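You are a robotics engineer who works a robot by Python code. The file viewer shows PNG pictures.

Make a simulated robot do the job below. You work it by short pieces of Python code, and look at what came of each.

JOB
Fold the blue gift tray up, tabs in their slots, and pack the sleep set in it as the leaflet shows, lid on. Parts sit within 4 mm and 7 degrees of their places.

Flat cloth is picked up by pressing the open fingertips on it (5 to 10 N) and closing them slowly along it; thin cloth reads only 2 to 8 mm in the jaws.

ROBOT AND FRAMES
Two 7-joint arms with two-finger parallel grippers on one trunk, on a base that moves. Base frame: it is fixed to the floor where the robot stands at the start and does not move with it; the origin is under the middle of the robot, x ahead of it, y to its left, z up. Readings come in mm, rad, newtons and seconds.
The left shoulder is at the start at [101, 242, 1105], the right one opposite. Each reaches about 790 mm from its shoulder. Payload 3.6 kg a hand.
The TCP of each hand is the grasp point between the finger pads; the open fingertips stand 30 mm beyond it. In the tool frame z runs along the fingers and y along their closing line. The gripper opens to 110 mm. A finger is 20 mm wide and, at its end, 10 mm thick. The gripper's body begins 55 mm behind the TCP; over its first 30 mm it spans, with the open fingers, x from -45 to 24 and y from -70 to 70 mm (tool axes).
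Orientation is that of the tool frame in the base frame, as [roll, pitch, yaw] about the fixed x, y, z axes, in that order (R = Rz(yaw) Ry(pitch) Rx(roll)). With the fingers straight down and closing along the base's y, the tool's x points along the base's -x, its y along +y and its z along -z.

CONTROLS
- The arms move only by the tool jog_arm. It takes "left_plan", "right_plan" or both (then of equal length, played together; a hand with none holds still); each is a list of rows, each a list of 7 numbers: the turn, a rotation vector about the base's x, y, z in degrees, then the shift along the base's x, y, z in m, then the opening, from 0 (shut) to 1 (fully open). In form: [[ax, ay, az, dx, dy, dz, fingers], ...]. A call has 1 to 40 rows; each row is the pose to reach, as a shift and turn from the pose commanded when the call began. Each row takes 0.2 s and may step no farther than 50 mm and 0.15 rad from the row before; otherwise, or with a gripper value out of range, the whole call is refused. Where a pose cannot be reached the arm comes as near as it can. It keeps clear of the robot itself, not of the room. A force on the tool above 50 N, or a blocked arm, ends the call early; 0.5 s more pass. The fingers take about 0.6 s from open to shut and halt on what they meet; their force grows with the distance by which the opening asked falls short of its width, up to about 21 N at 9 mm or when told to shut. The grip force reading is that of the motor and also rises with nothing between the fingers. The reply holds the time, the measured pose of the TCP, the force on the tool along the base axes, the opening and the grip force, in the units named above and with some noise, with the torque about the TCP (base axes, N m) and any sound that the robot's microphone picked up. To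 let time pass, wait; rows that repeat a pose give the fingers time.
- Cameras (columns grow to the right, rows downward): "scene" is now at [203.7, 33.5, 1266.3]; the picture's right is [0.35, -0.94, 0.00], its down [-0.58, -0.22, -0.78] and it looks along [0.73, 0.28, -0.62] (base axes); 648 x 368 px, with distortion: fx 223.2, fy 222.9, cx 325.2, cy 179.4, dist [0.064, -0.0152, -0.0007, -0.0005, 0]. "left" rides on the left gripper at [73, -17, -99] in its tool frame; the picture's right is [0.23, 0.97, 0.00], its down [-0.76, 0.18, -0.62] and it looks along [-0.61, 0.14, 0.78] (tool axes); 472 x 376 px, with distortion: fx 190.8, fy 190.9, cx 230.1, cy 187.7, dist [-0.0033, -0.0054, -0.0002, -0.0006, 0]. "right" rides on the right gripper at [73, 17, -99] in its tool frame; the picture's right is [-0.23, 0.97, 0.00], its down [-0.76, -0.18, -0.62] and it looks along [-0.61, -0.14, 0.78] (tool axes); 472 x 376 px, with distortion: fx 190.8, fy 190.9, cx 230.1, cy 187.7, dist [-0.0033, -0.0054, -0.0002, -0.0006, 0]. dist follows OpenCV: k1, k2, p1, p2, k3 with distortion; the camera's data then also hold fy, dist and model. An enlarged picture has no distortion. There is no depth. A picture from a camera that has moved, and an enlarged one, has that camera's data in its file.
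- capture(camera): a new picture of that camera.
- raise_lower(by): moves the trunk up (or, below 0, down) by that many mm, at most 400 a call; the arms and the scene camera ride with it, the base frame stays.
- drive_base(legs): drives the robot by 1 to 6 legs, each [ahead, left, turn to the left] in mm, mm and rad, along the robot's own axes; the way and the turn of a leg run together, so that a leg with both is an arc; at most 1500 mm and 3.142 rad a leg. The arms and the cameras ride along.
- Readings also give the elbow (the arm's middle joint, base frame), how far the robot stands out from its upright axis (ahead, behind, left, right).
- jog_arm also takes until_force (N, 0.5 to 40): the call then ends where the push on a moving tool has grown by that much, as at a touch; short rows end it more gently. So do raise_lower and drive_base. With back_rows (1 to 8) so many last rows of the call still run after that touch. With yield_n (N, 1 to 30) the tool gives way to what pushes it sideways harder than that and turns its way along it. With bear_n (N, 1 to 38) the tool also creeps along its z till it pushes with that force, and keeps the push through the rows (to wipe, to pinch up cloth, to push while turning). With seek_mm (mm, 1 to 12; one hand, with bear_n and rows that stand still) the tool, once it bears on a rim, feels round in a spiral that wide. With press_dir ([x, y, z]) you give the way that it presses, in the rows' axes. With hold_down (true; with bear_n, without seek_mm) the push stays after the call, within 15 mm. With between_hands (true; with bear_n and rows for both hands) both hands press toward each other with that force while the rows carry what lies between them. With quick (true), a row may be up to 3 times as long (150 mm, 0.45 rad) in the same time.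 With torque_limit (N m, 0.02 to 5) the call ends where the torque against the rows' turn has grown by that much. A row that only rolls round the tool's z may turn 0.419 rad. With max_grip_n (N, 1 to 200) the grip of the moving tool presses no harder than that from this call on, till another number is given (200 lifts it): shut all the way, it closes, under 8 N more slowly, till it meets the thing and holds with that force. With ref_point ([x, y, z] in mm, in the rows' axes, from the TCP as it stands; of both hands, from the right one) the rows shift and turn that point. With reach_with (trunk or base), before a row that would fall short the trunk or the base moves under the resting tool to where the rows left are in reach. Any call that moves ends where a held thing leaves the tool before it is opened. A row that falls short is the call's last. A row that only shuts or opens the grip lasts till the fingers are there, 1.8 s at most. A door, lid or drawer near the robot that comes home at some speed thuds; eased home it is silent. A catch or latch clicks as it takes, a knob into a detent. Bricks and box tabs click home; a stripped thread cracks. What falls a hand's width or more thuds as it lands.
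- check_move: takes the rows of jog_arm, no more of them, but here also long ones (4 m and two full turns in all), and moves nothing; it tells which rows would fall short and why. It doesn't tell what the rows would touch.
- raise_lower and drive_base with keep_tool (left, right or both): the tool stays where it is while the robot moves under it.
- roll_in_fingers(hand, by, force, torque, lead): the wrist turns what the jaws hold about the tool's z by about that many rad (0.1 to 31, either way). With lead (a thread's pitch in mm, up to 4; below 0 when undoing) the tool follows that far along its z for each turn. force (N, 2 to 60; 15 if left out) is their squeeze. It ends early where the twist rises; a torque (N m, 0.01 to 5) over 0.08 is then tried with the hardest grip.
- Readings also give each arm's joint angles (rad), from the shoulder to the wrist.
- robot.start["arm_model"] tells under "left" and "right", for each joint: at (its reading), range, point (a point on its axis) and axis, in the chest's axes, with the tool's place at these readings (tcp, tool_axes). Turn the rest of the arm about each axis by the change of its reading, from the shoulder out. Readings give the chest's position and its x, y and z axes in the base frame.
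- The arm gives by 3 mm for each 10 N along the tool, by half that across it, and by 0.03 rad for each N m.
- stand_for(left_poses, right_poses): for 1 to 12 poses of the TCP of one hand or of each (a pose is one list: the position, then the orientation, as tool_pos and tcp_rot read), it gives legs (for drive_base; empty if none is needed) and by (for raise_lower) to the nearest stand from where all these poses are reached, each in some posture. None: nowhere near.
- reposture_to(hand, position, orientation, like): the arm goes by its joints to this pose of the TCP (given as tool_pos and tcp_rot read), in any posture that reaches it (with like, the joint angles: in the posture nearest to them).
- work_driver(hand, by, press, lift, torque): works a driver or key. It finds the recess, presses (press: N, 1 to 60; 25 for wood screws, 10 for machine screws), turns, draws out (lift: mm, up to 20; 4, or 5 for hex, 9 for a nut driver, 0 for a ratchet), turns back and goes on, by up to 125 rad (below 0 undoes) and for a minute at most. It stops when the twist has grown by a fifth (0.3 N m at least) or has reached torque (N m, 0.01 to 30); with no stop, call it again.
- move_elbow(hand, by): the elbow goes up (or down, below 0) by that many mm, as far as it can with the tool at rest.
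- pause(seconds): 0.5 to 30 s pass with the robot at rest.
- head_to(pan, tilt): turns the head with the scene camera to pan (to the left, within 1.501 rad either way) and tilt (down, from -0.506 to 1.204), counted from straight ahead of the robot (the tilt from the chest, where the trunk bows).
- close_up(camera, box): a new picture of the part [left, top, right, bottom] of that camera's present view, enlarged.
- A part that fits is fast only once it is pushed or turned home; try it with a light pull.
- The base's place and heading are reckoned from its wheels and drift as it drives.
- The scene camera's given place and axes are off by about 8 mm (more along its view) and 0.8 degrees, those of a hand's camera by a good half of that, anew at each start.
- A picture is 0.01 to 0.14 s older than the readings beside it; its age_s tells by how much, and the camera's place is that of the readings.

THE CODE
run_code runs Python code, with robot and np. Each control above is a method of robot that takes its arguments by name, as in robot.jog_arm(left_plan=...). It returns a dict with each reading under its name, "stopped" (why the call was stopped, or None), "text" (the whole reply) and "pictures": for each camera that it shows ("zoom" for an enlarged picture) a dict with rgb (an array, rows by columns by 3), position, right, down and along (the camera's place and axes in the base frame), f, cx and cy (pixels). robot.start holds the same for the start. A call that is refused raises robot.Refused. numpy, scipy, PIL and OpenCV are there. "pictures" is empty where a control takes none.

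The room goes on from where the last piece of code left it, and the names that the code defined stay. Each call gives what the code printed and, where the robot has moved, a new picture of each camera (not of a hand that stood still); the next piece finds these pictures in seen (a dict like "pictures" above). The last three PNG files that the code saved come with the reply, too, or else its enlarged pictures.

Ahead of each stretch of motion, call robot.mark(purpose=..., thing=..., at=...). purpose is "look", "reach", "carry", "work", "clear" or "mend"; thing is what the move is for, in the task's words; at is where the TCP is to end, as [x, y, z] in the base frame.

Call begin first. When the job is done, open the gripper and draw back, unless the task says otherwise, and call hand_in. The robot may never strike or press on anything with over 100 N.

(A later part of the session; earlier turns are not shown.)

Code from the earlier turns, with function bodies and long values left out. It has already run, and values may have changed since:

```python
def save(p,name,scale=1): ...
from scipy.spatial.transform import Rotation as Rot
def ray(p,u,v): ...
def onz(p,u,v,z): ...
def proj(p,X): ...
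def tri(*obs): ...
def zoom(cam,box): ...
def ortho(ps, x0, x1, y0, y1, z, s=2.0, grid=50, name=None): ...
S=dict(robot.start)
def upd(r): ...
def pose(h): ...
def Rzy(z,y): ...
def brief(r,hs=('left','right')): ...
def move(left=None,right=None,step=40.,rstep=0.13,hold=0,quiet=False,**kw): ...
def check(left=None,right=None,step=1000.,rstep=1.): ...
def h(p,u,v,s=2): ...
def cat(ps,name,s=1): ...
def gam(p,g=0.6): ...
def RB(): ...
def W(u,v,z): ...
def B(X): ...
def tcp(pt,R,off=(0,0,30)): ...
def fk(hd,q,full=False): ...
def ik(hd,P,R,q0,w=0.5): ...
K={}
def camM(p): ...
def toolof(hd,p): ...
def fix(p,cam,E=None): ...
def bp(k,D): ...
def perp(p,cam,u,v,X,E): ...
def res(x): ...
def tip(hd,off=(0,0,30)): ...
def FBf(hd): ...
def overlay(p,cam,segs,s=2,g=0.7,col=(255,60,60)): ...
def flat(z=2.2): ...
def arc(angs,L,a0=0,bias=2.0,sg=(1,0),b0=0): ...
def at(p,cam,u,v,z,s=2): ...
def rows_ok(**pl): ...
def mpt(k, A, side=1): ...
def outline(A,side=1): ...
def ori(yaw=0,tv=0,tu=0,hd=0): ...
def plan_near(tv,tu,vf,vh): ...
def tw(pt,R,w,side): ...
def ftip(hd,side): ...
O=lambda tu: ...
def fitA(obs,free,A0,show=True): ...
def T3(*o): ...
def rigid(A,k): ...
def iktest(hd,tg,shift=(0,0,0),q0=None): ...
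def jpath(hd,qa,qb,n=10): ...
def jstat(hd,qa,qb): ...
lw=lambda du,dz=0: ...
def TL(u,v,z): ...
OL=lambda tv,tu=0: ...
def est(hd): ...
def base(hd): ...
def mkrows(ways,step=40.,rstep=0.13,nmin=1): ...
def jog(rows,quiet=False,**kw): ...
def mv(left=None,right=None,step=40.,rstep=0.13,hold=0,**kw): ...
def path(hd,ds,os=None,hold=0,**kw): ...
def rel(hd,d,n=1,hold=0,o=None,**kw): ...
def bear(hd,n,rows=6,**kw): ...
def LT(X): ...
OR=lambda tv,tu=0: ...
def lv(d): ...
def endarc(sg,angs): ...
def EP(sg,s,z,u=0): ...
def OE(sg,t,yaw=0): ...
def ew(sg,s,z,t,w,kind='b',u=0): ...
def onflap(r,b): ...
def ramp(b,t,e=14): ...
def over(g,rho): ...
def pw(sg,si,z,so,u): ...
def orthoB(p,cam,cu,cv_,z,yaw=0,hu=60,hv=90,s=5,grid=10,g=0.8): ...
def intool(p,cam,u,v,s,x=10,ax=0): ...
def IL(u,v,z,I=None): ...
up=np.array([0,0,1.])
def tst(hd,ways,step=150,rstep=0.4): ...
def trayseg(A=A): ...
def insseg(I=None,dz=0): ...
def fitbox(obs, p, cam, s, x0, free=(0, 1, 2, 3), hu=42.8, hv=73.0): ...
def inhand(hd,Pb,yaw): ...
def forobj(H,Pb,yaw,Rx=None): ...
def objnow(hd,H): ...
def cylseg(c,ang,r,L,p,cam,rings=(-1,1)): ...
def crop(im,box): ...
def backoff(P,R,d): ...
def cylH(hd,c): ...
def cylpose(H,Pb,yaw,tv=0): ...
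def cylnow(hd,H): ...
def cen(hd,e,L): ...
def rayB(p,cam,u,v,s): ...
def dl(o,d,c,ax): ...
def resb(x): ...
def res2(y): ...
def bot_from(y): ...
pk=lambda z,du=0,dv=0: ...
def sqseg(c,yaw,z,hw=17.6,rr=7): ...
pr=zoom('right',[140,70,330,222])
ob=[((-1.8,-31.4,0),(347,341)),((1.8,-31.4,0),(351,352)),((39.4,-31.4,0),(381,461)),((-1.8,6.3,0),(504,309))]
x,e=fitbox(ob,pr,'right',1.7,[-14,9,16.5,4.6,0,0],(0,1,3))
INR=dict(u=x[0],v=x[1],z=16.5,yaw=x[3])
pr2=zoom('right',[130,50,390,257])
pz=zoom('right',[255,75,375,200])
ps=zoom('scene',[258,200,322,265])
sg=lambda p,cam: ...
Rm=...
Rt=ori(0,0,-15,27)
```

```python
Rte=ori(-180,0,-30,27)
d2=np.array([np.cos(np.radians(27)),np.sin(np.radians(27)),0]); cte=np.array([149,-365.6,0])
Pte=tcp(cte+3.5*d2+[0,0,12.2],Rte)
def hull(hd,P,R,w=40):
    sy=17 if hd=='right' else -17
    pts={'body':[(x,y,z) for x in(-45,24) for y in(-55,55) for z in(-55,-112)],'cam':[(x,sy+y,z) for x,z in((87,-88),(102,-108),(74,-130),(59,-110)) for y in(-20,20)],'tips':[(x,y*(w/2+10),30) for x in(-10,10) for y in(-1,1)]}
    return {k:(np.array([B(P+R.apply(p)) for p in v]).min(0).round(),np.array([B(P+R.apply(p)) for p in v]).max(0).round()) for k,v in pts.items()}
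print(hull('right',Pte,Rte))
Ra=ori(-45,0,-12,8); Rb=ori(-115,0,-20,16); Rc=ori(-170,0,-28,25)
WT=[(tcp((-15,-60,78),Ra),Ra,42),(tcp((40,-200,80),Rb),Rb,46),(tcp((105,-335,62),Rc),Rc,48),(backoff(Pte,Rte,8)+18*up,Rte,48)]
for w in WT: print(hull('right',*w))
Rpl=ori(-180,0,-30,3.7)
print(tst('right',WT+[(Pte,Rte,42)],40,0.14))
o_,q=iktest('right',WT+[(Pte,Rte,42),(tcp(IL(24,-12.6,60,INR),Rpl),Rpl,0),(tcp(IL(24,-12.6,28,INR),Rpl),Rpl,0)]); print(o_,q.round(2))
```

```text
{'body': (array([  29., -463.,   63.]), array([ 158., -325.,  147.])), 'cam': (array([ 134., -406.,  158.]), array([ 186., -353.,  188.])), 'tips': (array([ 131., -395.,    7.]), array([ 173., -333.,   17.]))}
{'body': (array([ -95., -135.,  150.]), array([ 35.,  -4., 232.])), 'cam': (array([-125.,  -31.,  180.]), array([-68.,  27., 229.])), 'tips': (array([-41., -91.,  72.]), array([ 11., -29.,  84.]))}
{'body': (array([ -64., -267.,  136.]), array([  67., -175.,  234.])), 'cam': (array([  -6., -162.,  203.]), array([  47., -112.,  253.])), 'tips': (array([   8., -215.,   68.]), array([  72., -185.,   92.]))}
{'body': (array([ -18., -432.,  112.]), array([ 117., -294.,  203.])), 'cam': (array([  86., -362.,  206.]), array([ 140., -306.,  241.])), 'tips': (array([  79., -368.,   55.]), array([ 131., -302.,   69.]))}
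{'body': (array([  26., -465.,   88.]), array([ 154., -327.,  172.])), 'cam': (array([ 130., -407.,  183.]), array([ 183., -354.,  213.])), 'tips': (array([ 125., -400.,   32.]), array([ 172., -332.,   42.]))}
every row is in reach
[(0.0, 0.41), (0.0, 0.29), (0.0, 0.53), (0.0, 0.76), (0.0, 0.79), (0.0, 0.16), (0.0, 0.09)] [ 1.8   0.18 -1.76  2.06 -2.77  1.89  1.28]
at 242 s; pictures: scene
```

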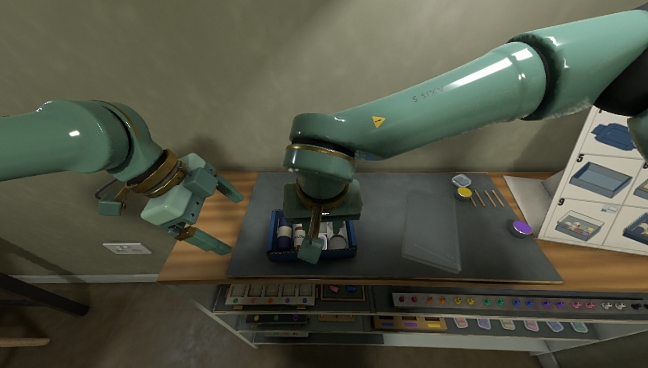

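```python
WT[-1]=(Pte+22*up,Rte,48)
robot.mark(purpose='reach',thing='teal case',at=list(map(float,WT[-1][0])))
r=mv(right=WT,step=[30,32,30,14],rstep=0.145)
pr=zoom('right',[160,80,320,207]); K['r_teal']=pr; K['r_teal_w']=zoom('right',[0,0,472,376]); ps=zoom('scene',[258,195,368,270]); K['s_tray3']=ps
cat([gam(pr,0.7),orthoB(pr,'right',149,-365.6,8,27,30,30,10)],'b.png',1.3)
cat([overlay(ps,'scene',insseg(INR),s=2.2)],'a.png',1)
print(B(fix(pr,'right')['position']))
```

```text
t=247.3 stopped=None
  right p=[771.8  53.1 888.6] rot=[-179.8  -29.9   35.3] F=[ 0.4 -0.4  0.2] T=[0.03, 0.0, -0.01] w=48.0 g=0.0
  right joints allow a turn about the tool's z of: [3.316, -2.793]
[ 160.99 -379.39  181.38]
at 247 s; pictures: scene, right, b.png, a.png
```

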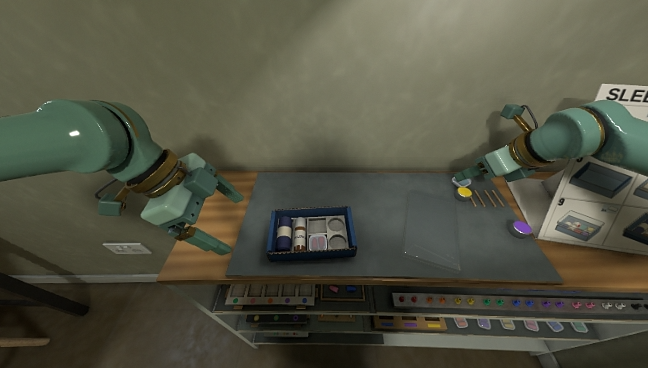

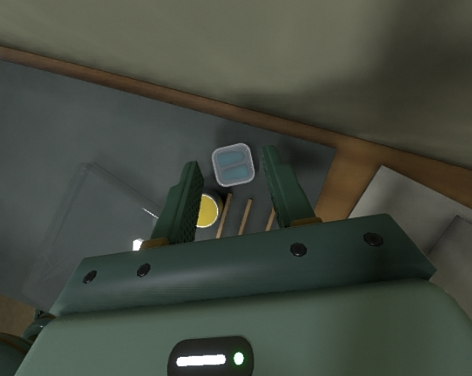

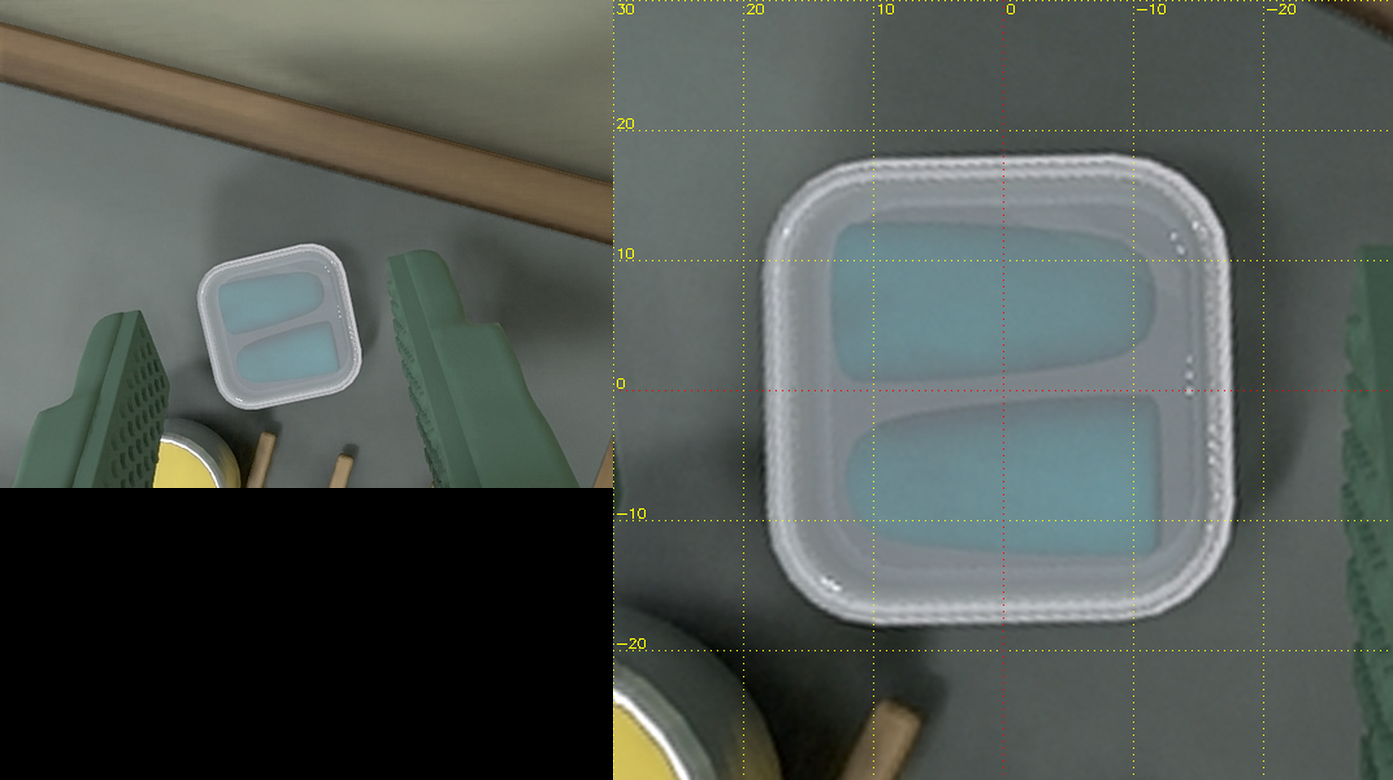

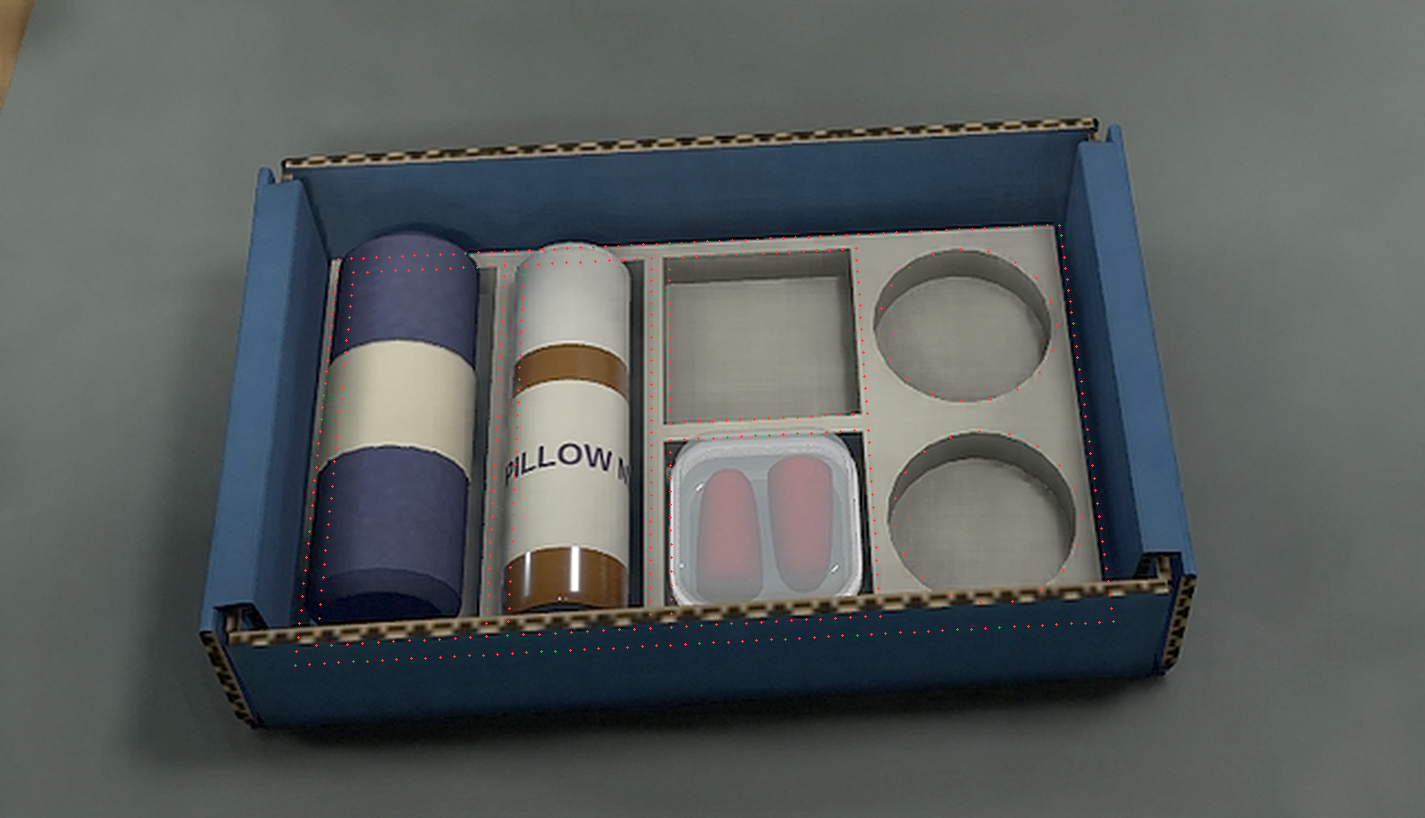

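```python
Rte=ori(-180,0,-30,28); d1=np.array([-d2[1],d2[0],0])
Pte=tcp(cte+3.5*d2-0.6*d1+[0,0,11.4],Rte)
robot.mark(purpose='reach',thing='teal case',at=list(map(float,Pte)))
r=mv(right=[(Pte+8*up,Rte,45),(Pte,Rte,41),(Pte,Rte,32),(Pte,Rte,22)],step=[15,4.5,5,5],hold=2)
print(tip('right'),hull('right',*pose('right'),w=34))
pr=zoom('right',[160,80,320,207]); K['r_teal2']=pr
cat([gam(pr,0.7),orthoB(pr,'right',149,-365.6,8,28,30,30,10)],'b.png',1.3)
```

```text
t=249.4 stopped=None
  right p=[773.9  53.2 867.4] rot=[-179.8  -29.7   35.6] F=[ 0.   0.2 -0.3] T=[0.0, 0.02, 0.01] w=33.9 g=19.9
  right joints allow a turn about the tool's z of: [3.316, -2.793]
[ 152.24 -365.36   11.35] {'body': (array([  30., -465.,   63.]), array([ 159., -327.,  147.])), 'cam': (array([ 135., -407.,  157.]), array([ 187., -354.,  187.])), 'tips': (array([ 132., -393.,    6.]), array([ 172., -337.,   16.]))}
at 249 s; pictures: scene, right, b.png
```

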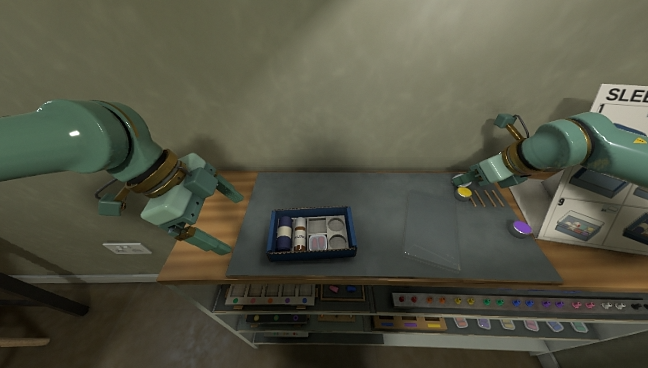

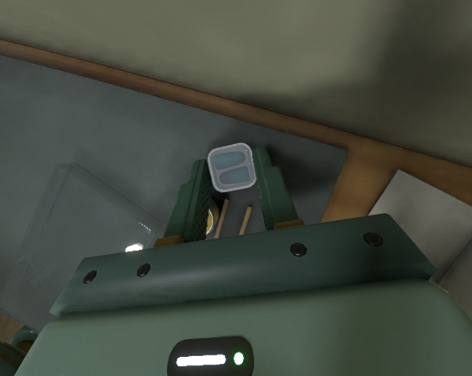

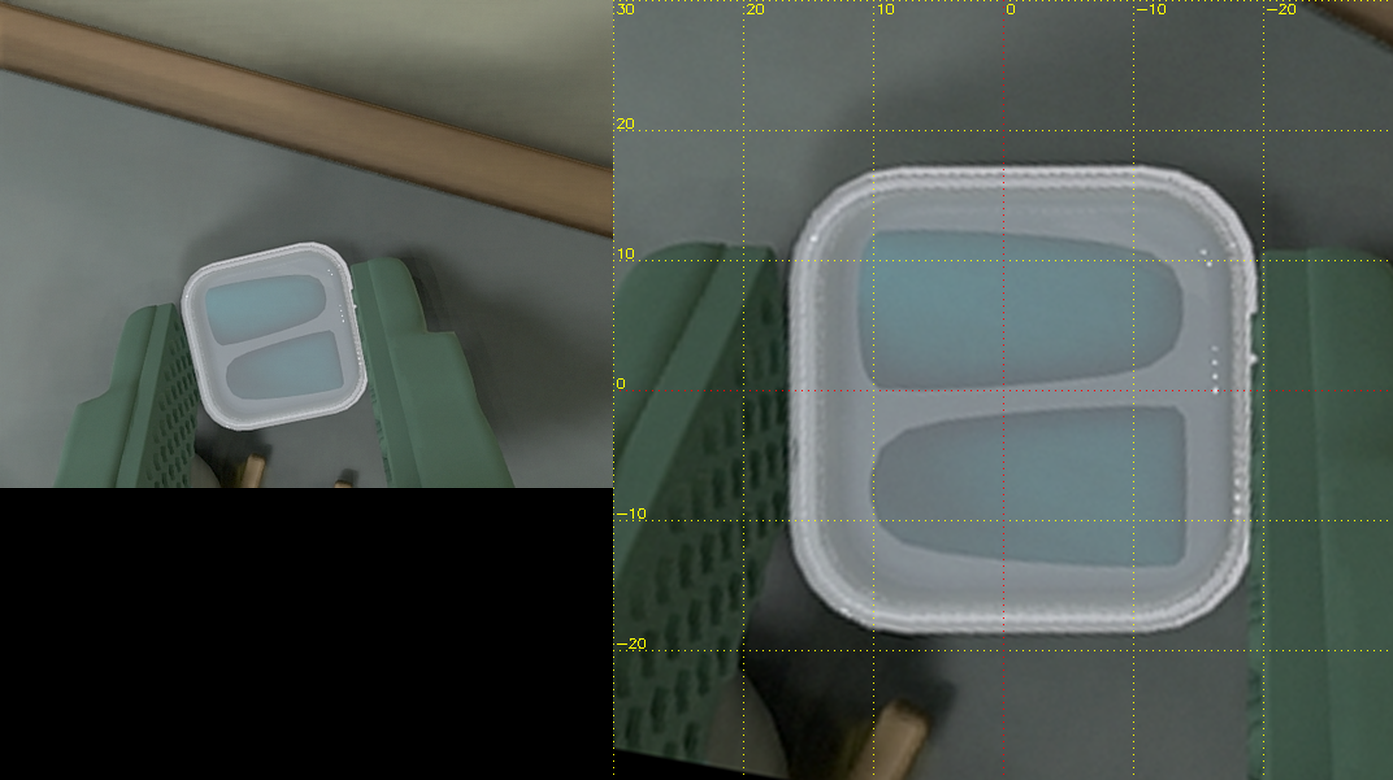

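```python
HTe=inhand('right',cte-0.7*d2-1.45*d1+[0,0,0.3],28.1)
INR.update(v=9.8,yaw=3.8)
pk=lambda z,du=0,dv=0:IL(20.6+du,-12.6+dv,z,INR)
c0=cte-0.7*d2-1.45*d1
ws=[forobj(HTe,c0+[-1,1,14],28),forobj(HTe,c0+[-15,25,42],24),forobj(HTe,(35,-70,62),7),forobj(HTe,pk(54),INR['yaw']),forobj(HTe,pk(26),INR['yaw'])]
robot.mark(purpose='carry',thing='teal case to the far square pocket',at=list(map(float,ws[-1][0])))
r=mv(right=[(*w,0) for w in ws],step=[14,22,40,26,10])
o_,e_=objnow('right',HTe); print(o_,e_,pk(26))
pr=zoom('right',[140,70,340,229]); pl=zoom('left',[170,140,270,220])
cat([overlay(pr,'right',sqseg(o_,e_[2],o_[2]+8)+insseg(INR),s=2.4)],'b.png',1); cat([overlay(pl,'left',sqseg(o_,e_[2],o_[2]+8)+insseg(INR),s=2.2)],'a.png',1)
```

```text
t=253.3 stopped=None
  right p=[578.2 399.5 892.9] rot=[-180.   -29.9   11.7] F=[ 0.   0.8 -0.4] T=[0.01, 0.02, -0.03] w=33.9 g=20.7
  right joints allow a turn about the tool's z of: [1.745, -5.236]
[ 5.99 -1.15 25.83] [-0.15 -0.17  4.07] [ 5.84 -1.41 26.  ]
at 253 s; pictures: scene, right, b.png, a.png
```

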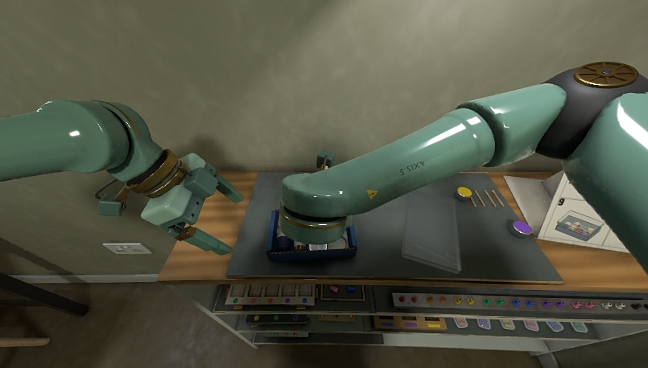

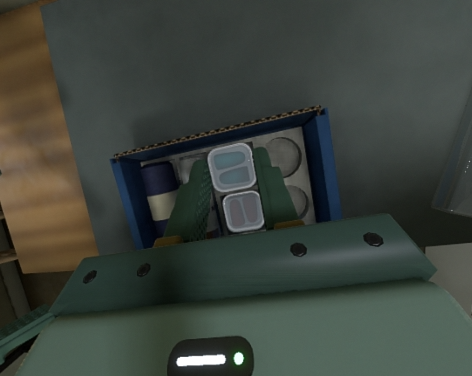

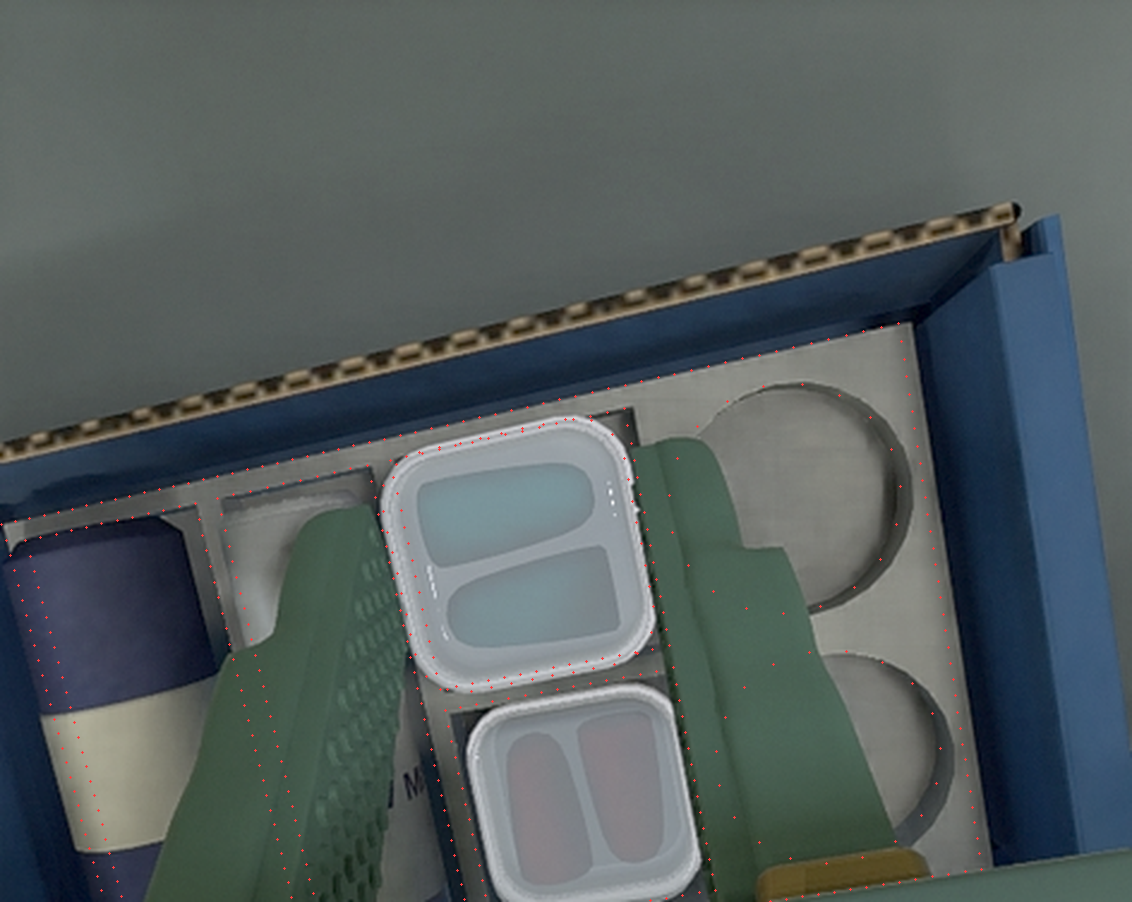

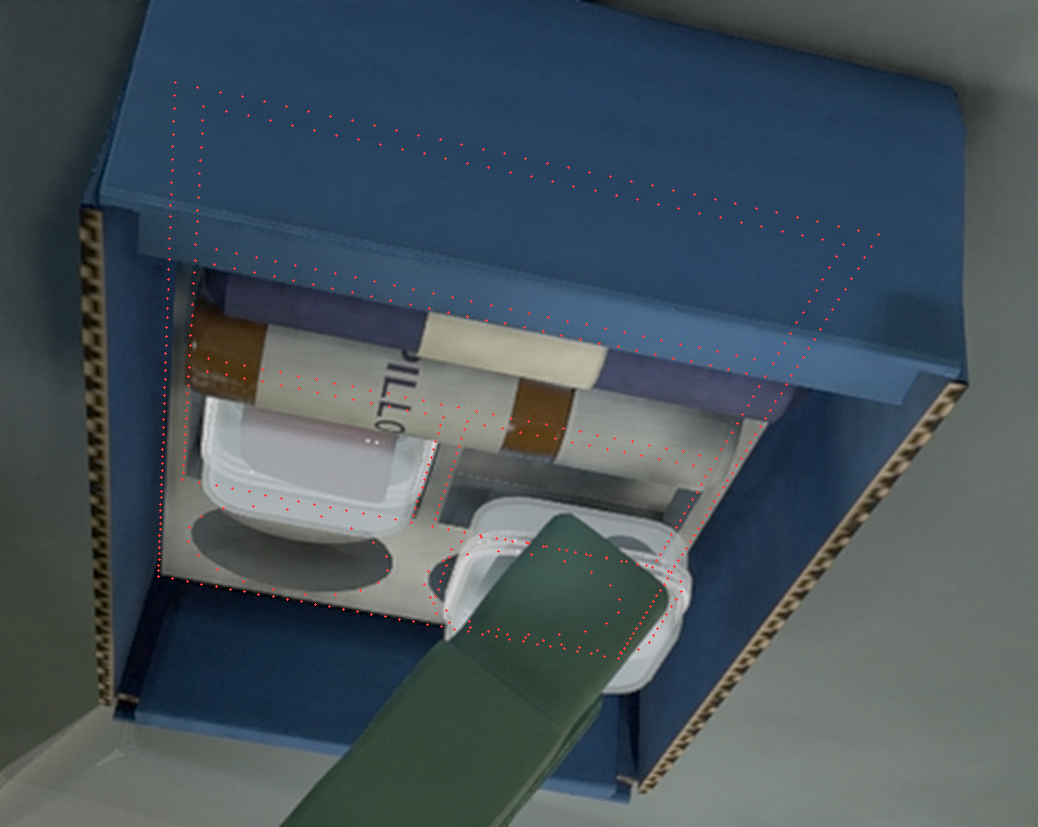

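```python
ws=[forobj(HTe,pk(z,-0.3,-1.5),INR['yaw']-0.2) for z in(22,15)]
robot.mark(purpose='carry',thing='teal case into the far square pocket',at=list(map(float,ws[-1][0])))
r=mv(right=[(*w,0) for w in ws],step=[2,1.5],until_force=2)
o_,e_=objnow('right',HTe); print(o_,e_,pk(6,-0.3,-1.2))
pr=zoom('right',[160,90,320,217]); pl=zoom('left',[170,140,270,220])
cat([overlay(pr,'right',sqseg(o_,e_[2],o_[2]+8)+insseg(INR),s=2.2),overlay(pl,'left',sqseg(o_,e_[2],o_[2]+8),s=1.3)],'a.png',1)
```

```text
t=255.4 stopped=None
  right p=[578.1 397.8 880.3] rot=[-179.8  -29.9   11.3] F=[ 0.5 -0.4 -0.4] T=[-0.01, 0.01, -0.04] w=33.9 g=21.0
  right joints allow a turn about the tool's z of: [1.745, -5.236]
[ 5.61 -2.77 13.22] [-0.   -0.11  3.81] [ 5.62 -2.62  6.  ]
at 255 s; pictures: scene, right, a.png
```

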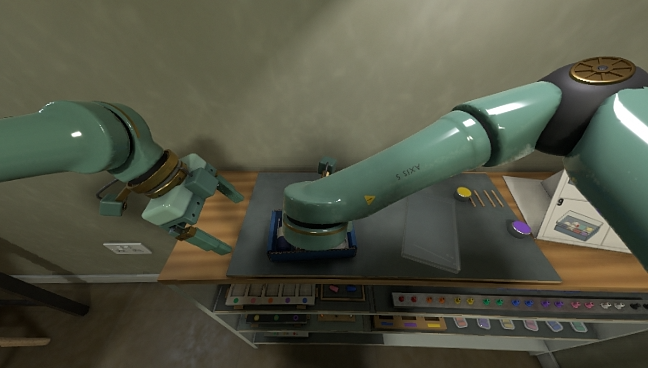

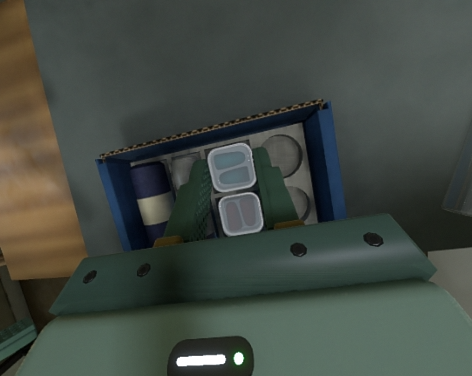

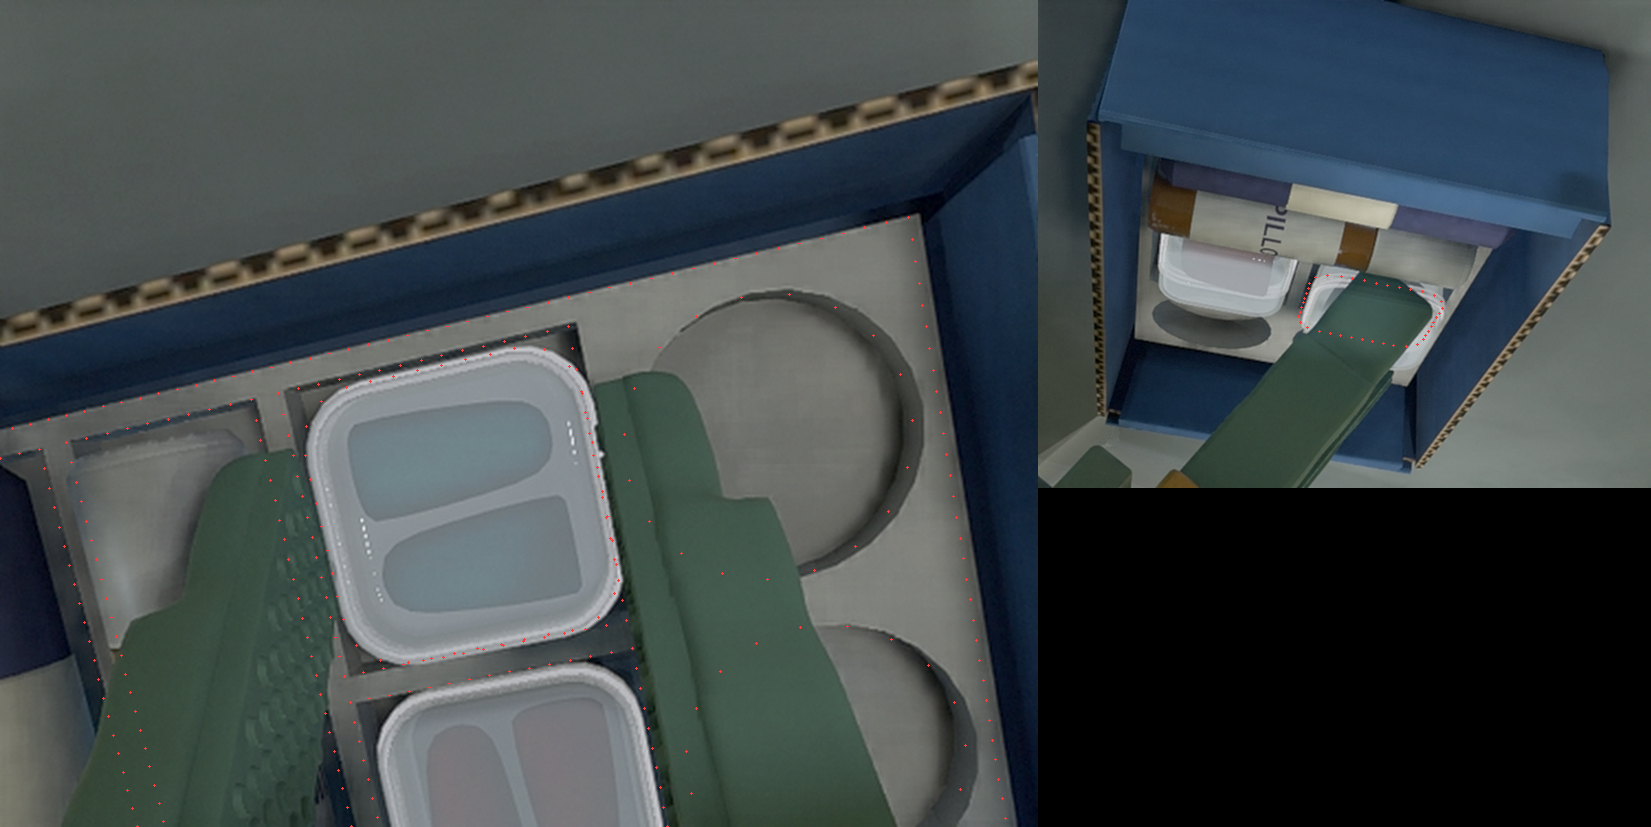

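```python
pr0,Rr0=base('right'); dv_=RB().apply(Rot.from_euler('z',INR['yaw'],degrees=True).apply([0,1,0]))
robot.mark(purpose='clear',thing='teal case',at=list(map(float,pr0+42*up)))
r=mv(right=[(pr0-0.5*dv_+0.5*up,Rr0,37.5)]*3+[(pr0-0.8*dv_+6*up,Rr0,37.5),(pr0-0.8*dv_+42*up,Rr0,39)],step=[5,5,5,6,18])
K['r_top']=zoom('right',[100,90,370,305]); K['r_lid9']=zoom('right',[340,90,472,230])
YE=dict(c=(104.3,-351)); Rye=ori(-90,0,0,0)
Ra=ori(-155,0,-22,3); Rb=ori(-100,0,-4,0)
Ph=tcp((104.3,-350,40),Rye)
robot.mark(purpose='reach',thing='yellow tin',at=list(map(float,Ph)))
r=mv(right=[(tcp((25,-90,75),Ra),Ra,42),(tcp((92,-315,62),Rb),Rb,46),(Ph,Rye,46)],step=[32,35,22],rstep=0.14)
pr=zoom('right',[160,80,320,207]); K['r_ye']=pr; ps=zoom('scene',[258,195,368,270]); K['s_tray4']=ps; K['r_lid10']=zoom('right',[0,0,330,200])
cat([gam(pr,0.7),orthoB(pr,'right',104.3,-351,18,0,30,30,10)],'b.png',1.3)
cat([overlay(ps,'scene',insseg(INR),s=2.2)],'a.png',1)
print(B(fix(pr,'right')['position']))
```

```text
t=257.2 stopped=None
  right p=[577.3 397.8 923.7] rot=[-179.8  -29.7   11.3] F=[-0.5 -1.  -0.7] T=[-0.01, -0.03, -0.04] w=38.8 g=0.0
  right joints allow a turn about the tool's z of: [1.92, -5.061]
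t=260.3 stopped=None
  right p=[737.2  68.7 901.8] rot=[-179.9    0.1   98. ] F=[0.  0.1 0.1] T=[0.01, 0.04, 0.02] w=46.1 g=0.1
  right joints allow a turn about the tool's z of: [4.363, -1.571]
[ 123.11 -277.32  168.83]
at 260 s; pictures: scene, right, b.png, a.png
```

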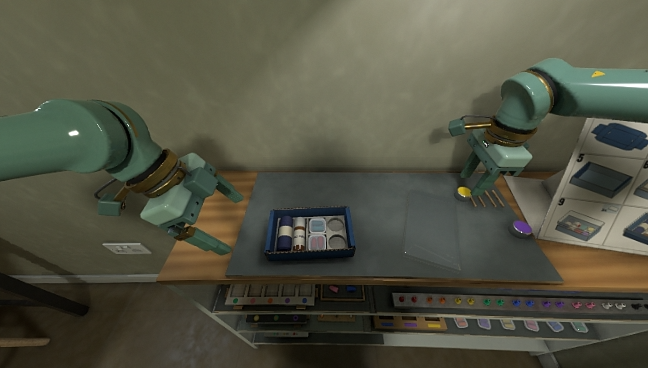

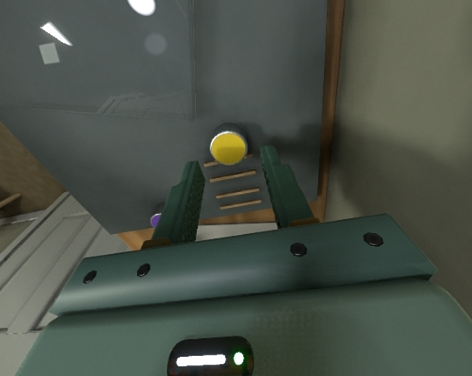

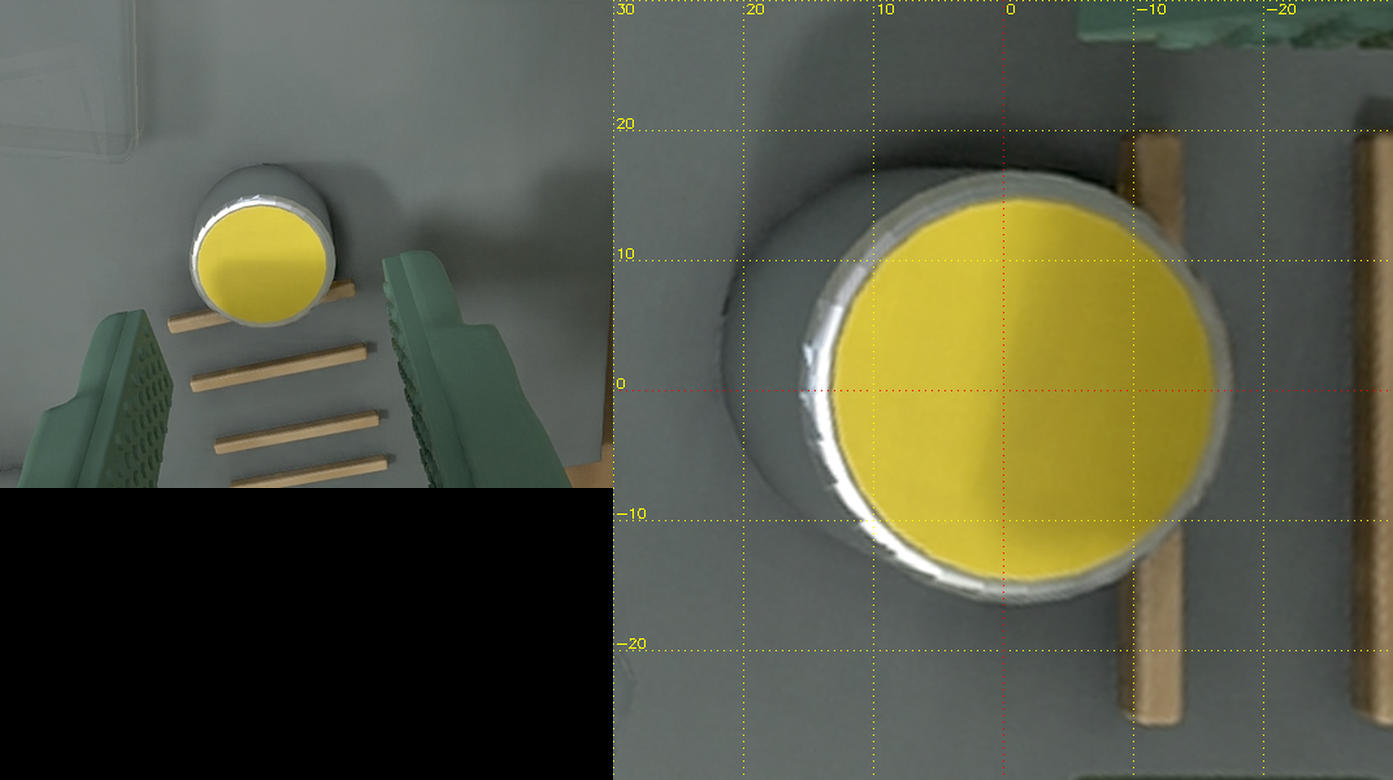

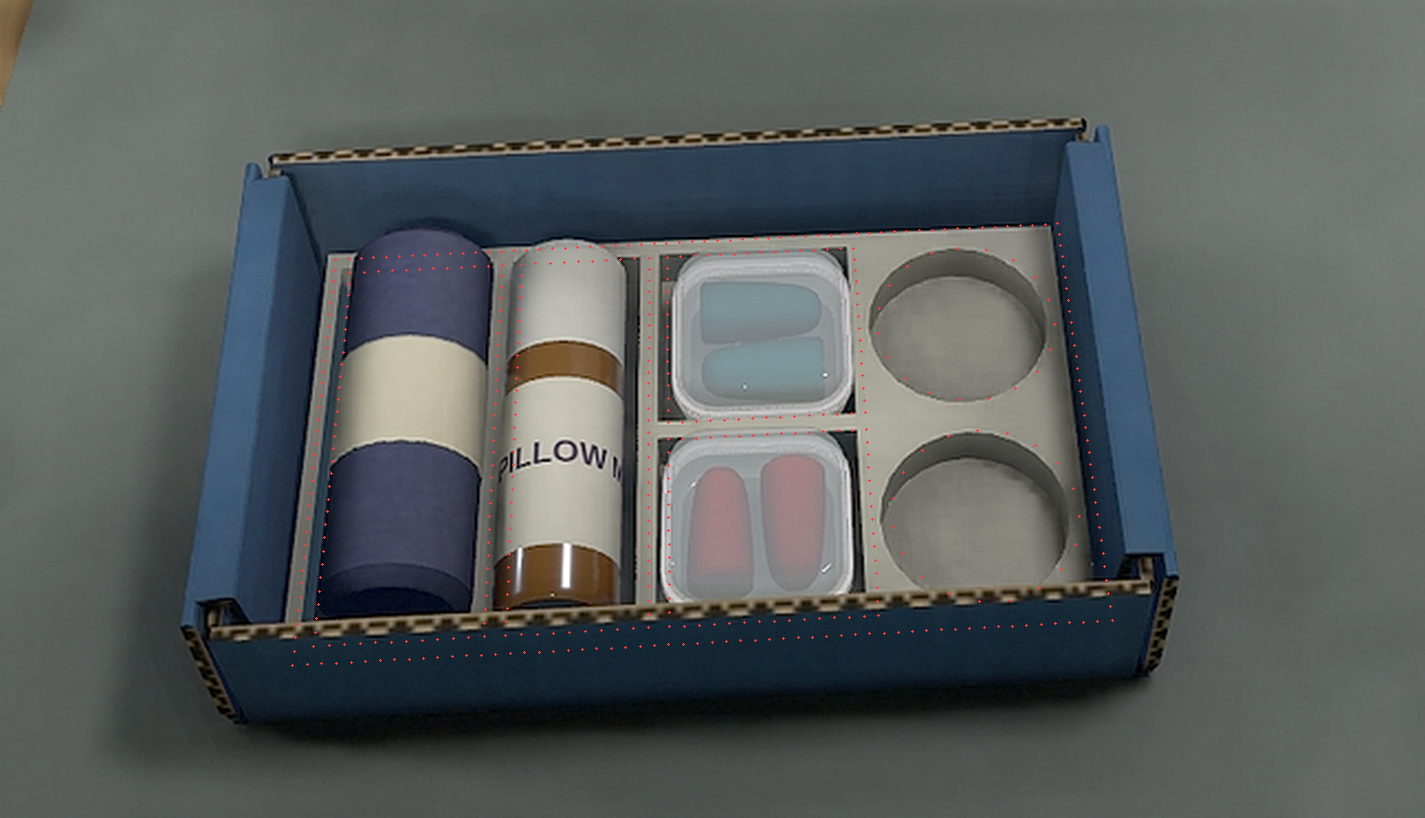

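```python
Pg=tcp((105.3,-351.5,11.5),Rye)
robot.mark(purpose='reach',thing='yellow tin',at=list(map(float,Pg)))
r=mv(right=[(Pg+9*up,Rye,43),(Pg,Rye,39),(Pg,Rye,30),(Pg,Rye,20)],step=[20,4.5,5,5],hold=2)
print(tip('right'))
pr=zoom('right',[160,80,320,207]); K['r_ye2']=pr
cat([orthoB(pr,'right',105,-351,1,0,30,30,10),orthoB(pr,'right',105,-351,18,0,30,30,10)],'b.png',1.3)
print(B(fix(pr,'right')['position']))
```

```text
t=262.4 stopped=None
  right p=[737.4  68.5 871.2] rot=[179.9   0.   98.1] F=[-0.2 -0.2  0.4] T=[0.0, -0.01, 0.0] w=31.6 g=20.5
  right joints allow a turn about the tool's z of: [4.363, -1.571]
[ 105.18 -351.97   11.2 ]
[ 122.5  -276.73  138.73]
at 262 s; pictures: scene, right, b.png
```

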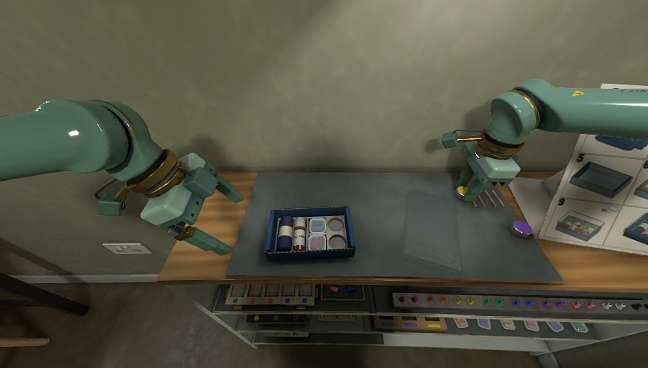

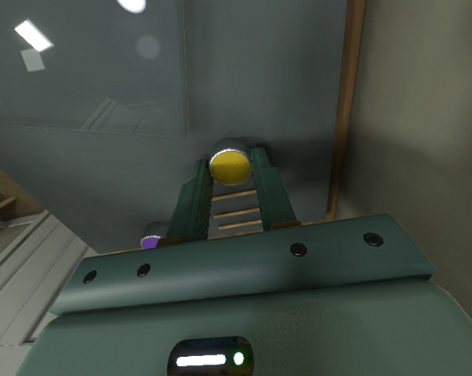

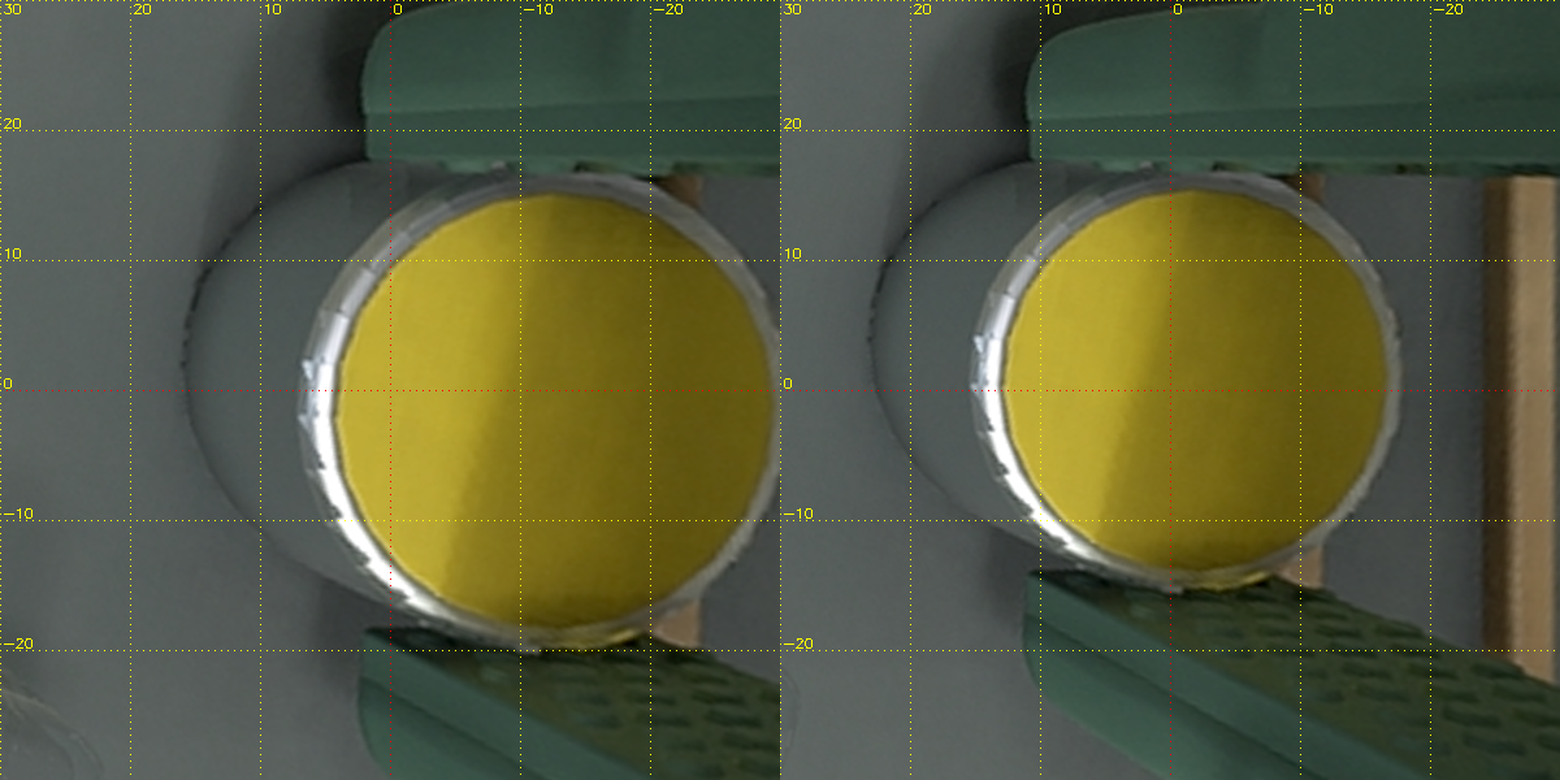

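```python
HYe=inhand('right',(106,-351.4,0.3),0)
INR.update(u=-15.3,v=11.0,yaw=3.5)
pk=lambda z,du=0,dv=0:IL(20.7+du,-52.5+dv,z,INR)
ws=[forobj(HYe,(105,-350,14),0),forobj(HYe,(95,-320,42),0.5),forobj(HYe,(14,-80,60),3),forobj(HYe,pk(52,-1),INR['yaw']),forobj(HYe,pk(24,-0.8),INR['yaw'])]
robot.mark(purpose='carry',thing='yellow tin to the far round pocket',at=list(map(float,ws[-1][0])))
r=mv(right=[(*w,0) for w in ws],step=[14,25,40,22,10])
o_,e_=objnow('right',HYe); print(o_,e_,pk(24))
def circ(c,r,z): return [[np.array([c[0]+r*np.cos(t),c[1]+r*np.sin(t),z]) for t in np.linspace(0,2*np.pi,25)]]
pr=zoom('right',[130,60,350,235]); ps=zoom('scene',[300,195,380,265])
cat([overlay(pr,'right',circ(o_,16.2,o_[2]+0.5)+circ(o_,14.6,o_[2]+19.5)+insseg(INR),s=2.4)],'b.png',1); cat([overlay(ps,'scene',circ(o_,16.2,o_[2]+0.5)+insseg(INR),s=2)],'a.png',1)
```

```text
t=265.9 stopped=None
  right p=[594.7 362.9 895.2] rot=[179.9  -0.3 101.3] F=[-0.7  0.  -0.9] T=[0.03, 0.0, 0.01] w=31.6 g=20.8
  right joints allow a turn about the tool's z of: [4.014, -2.443]
[  6.65 -39.42  24.3 ] [ 0.29 -0.    3.21] [  8.57 -40.14  24.  ]
at 266 s; pictures: scene, right, b.png, a.png
```

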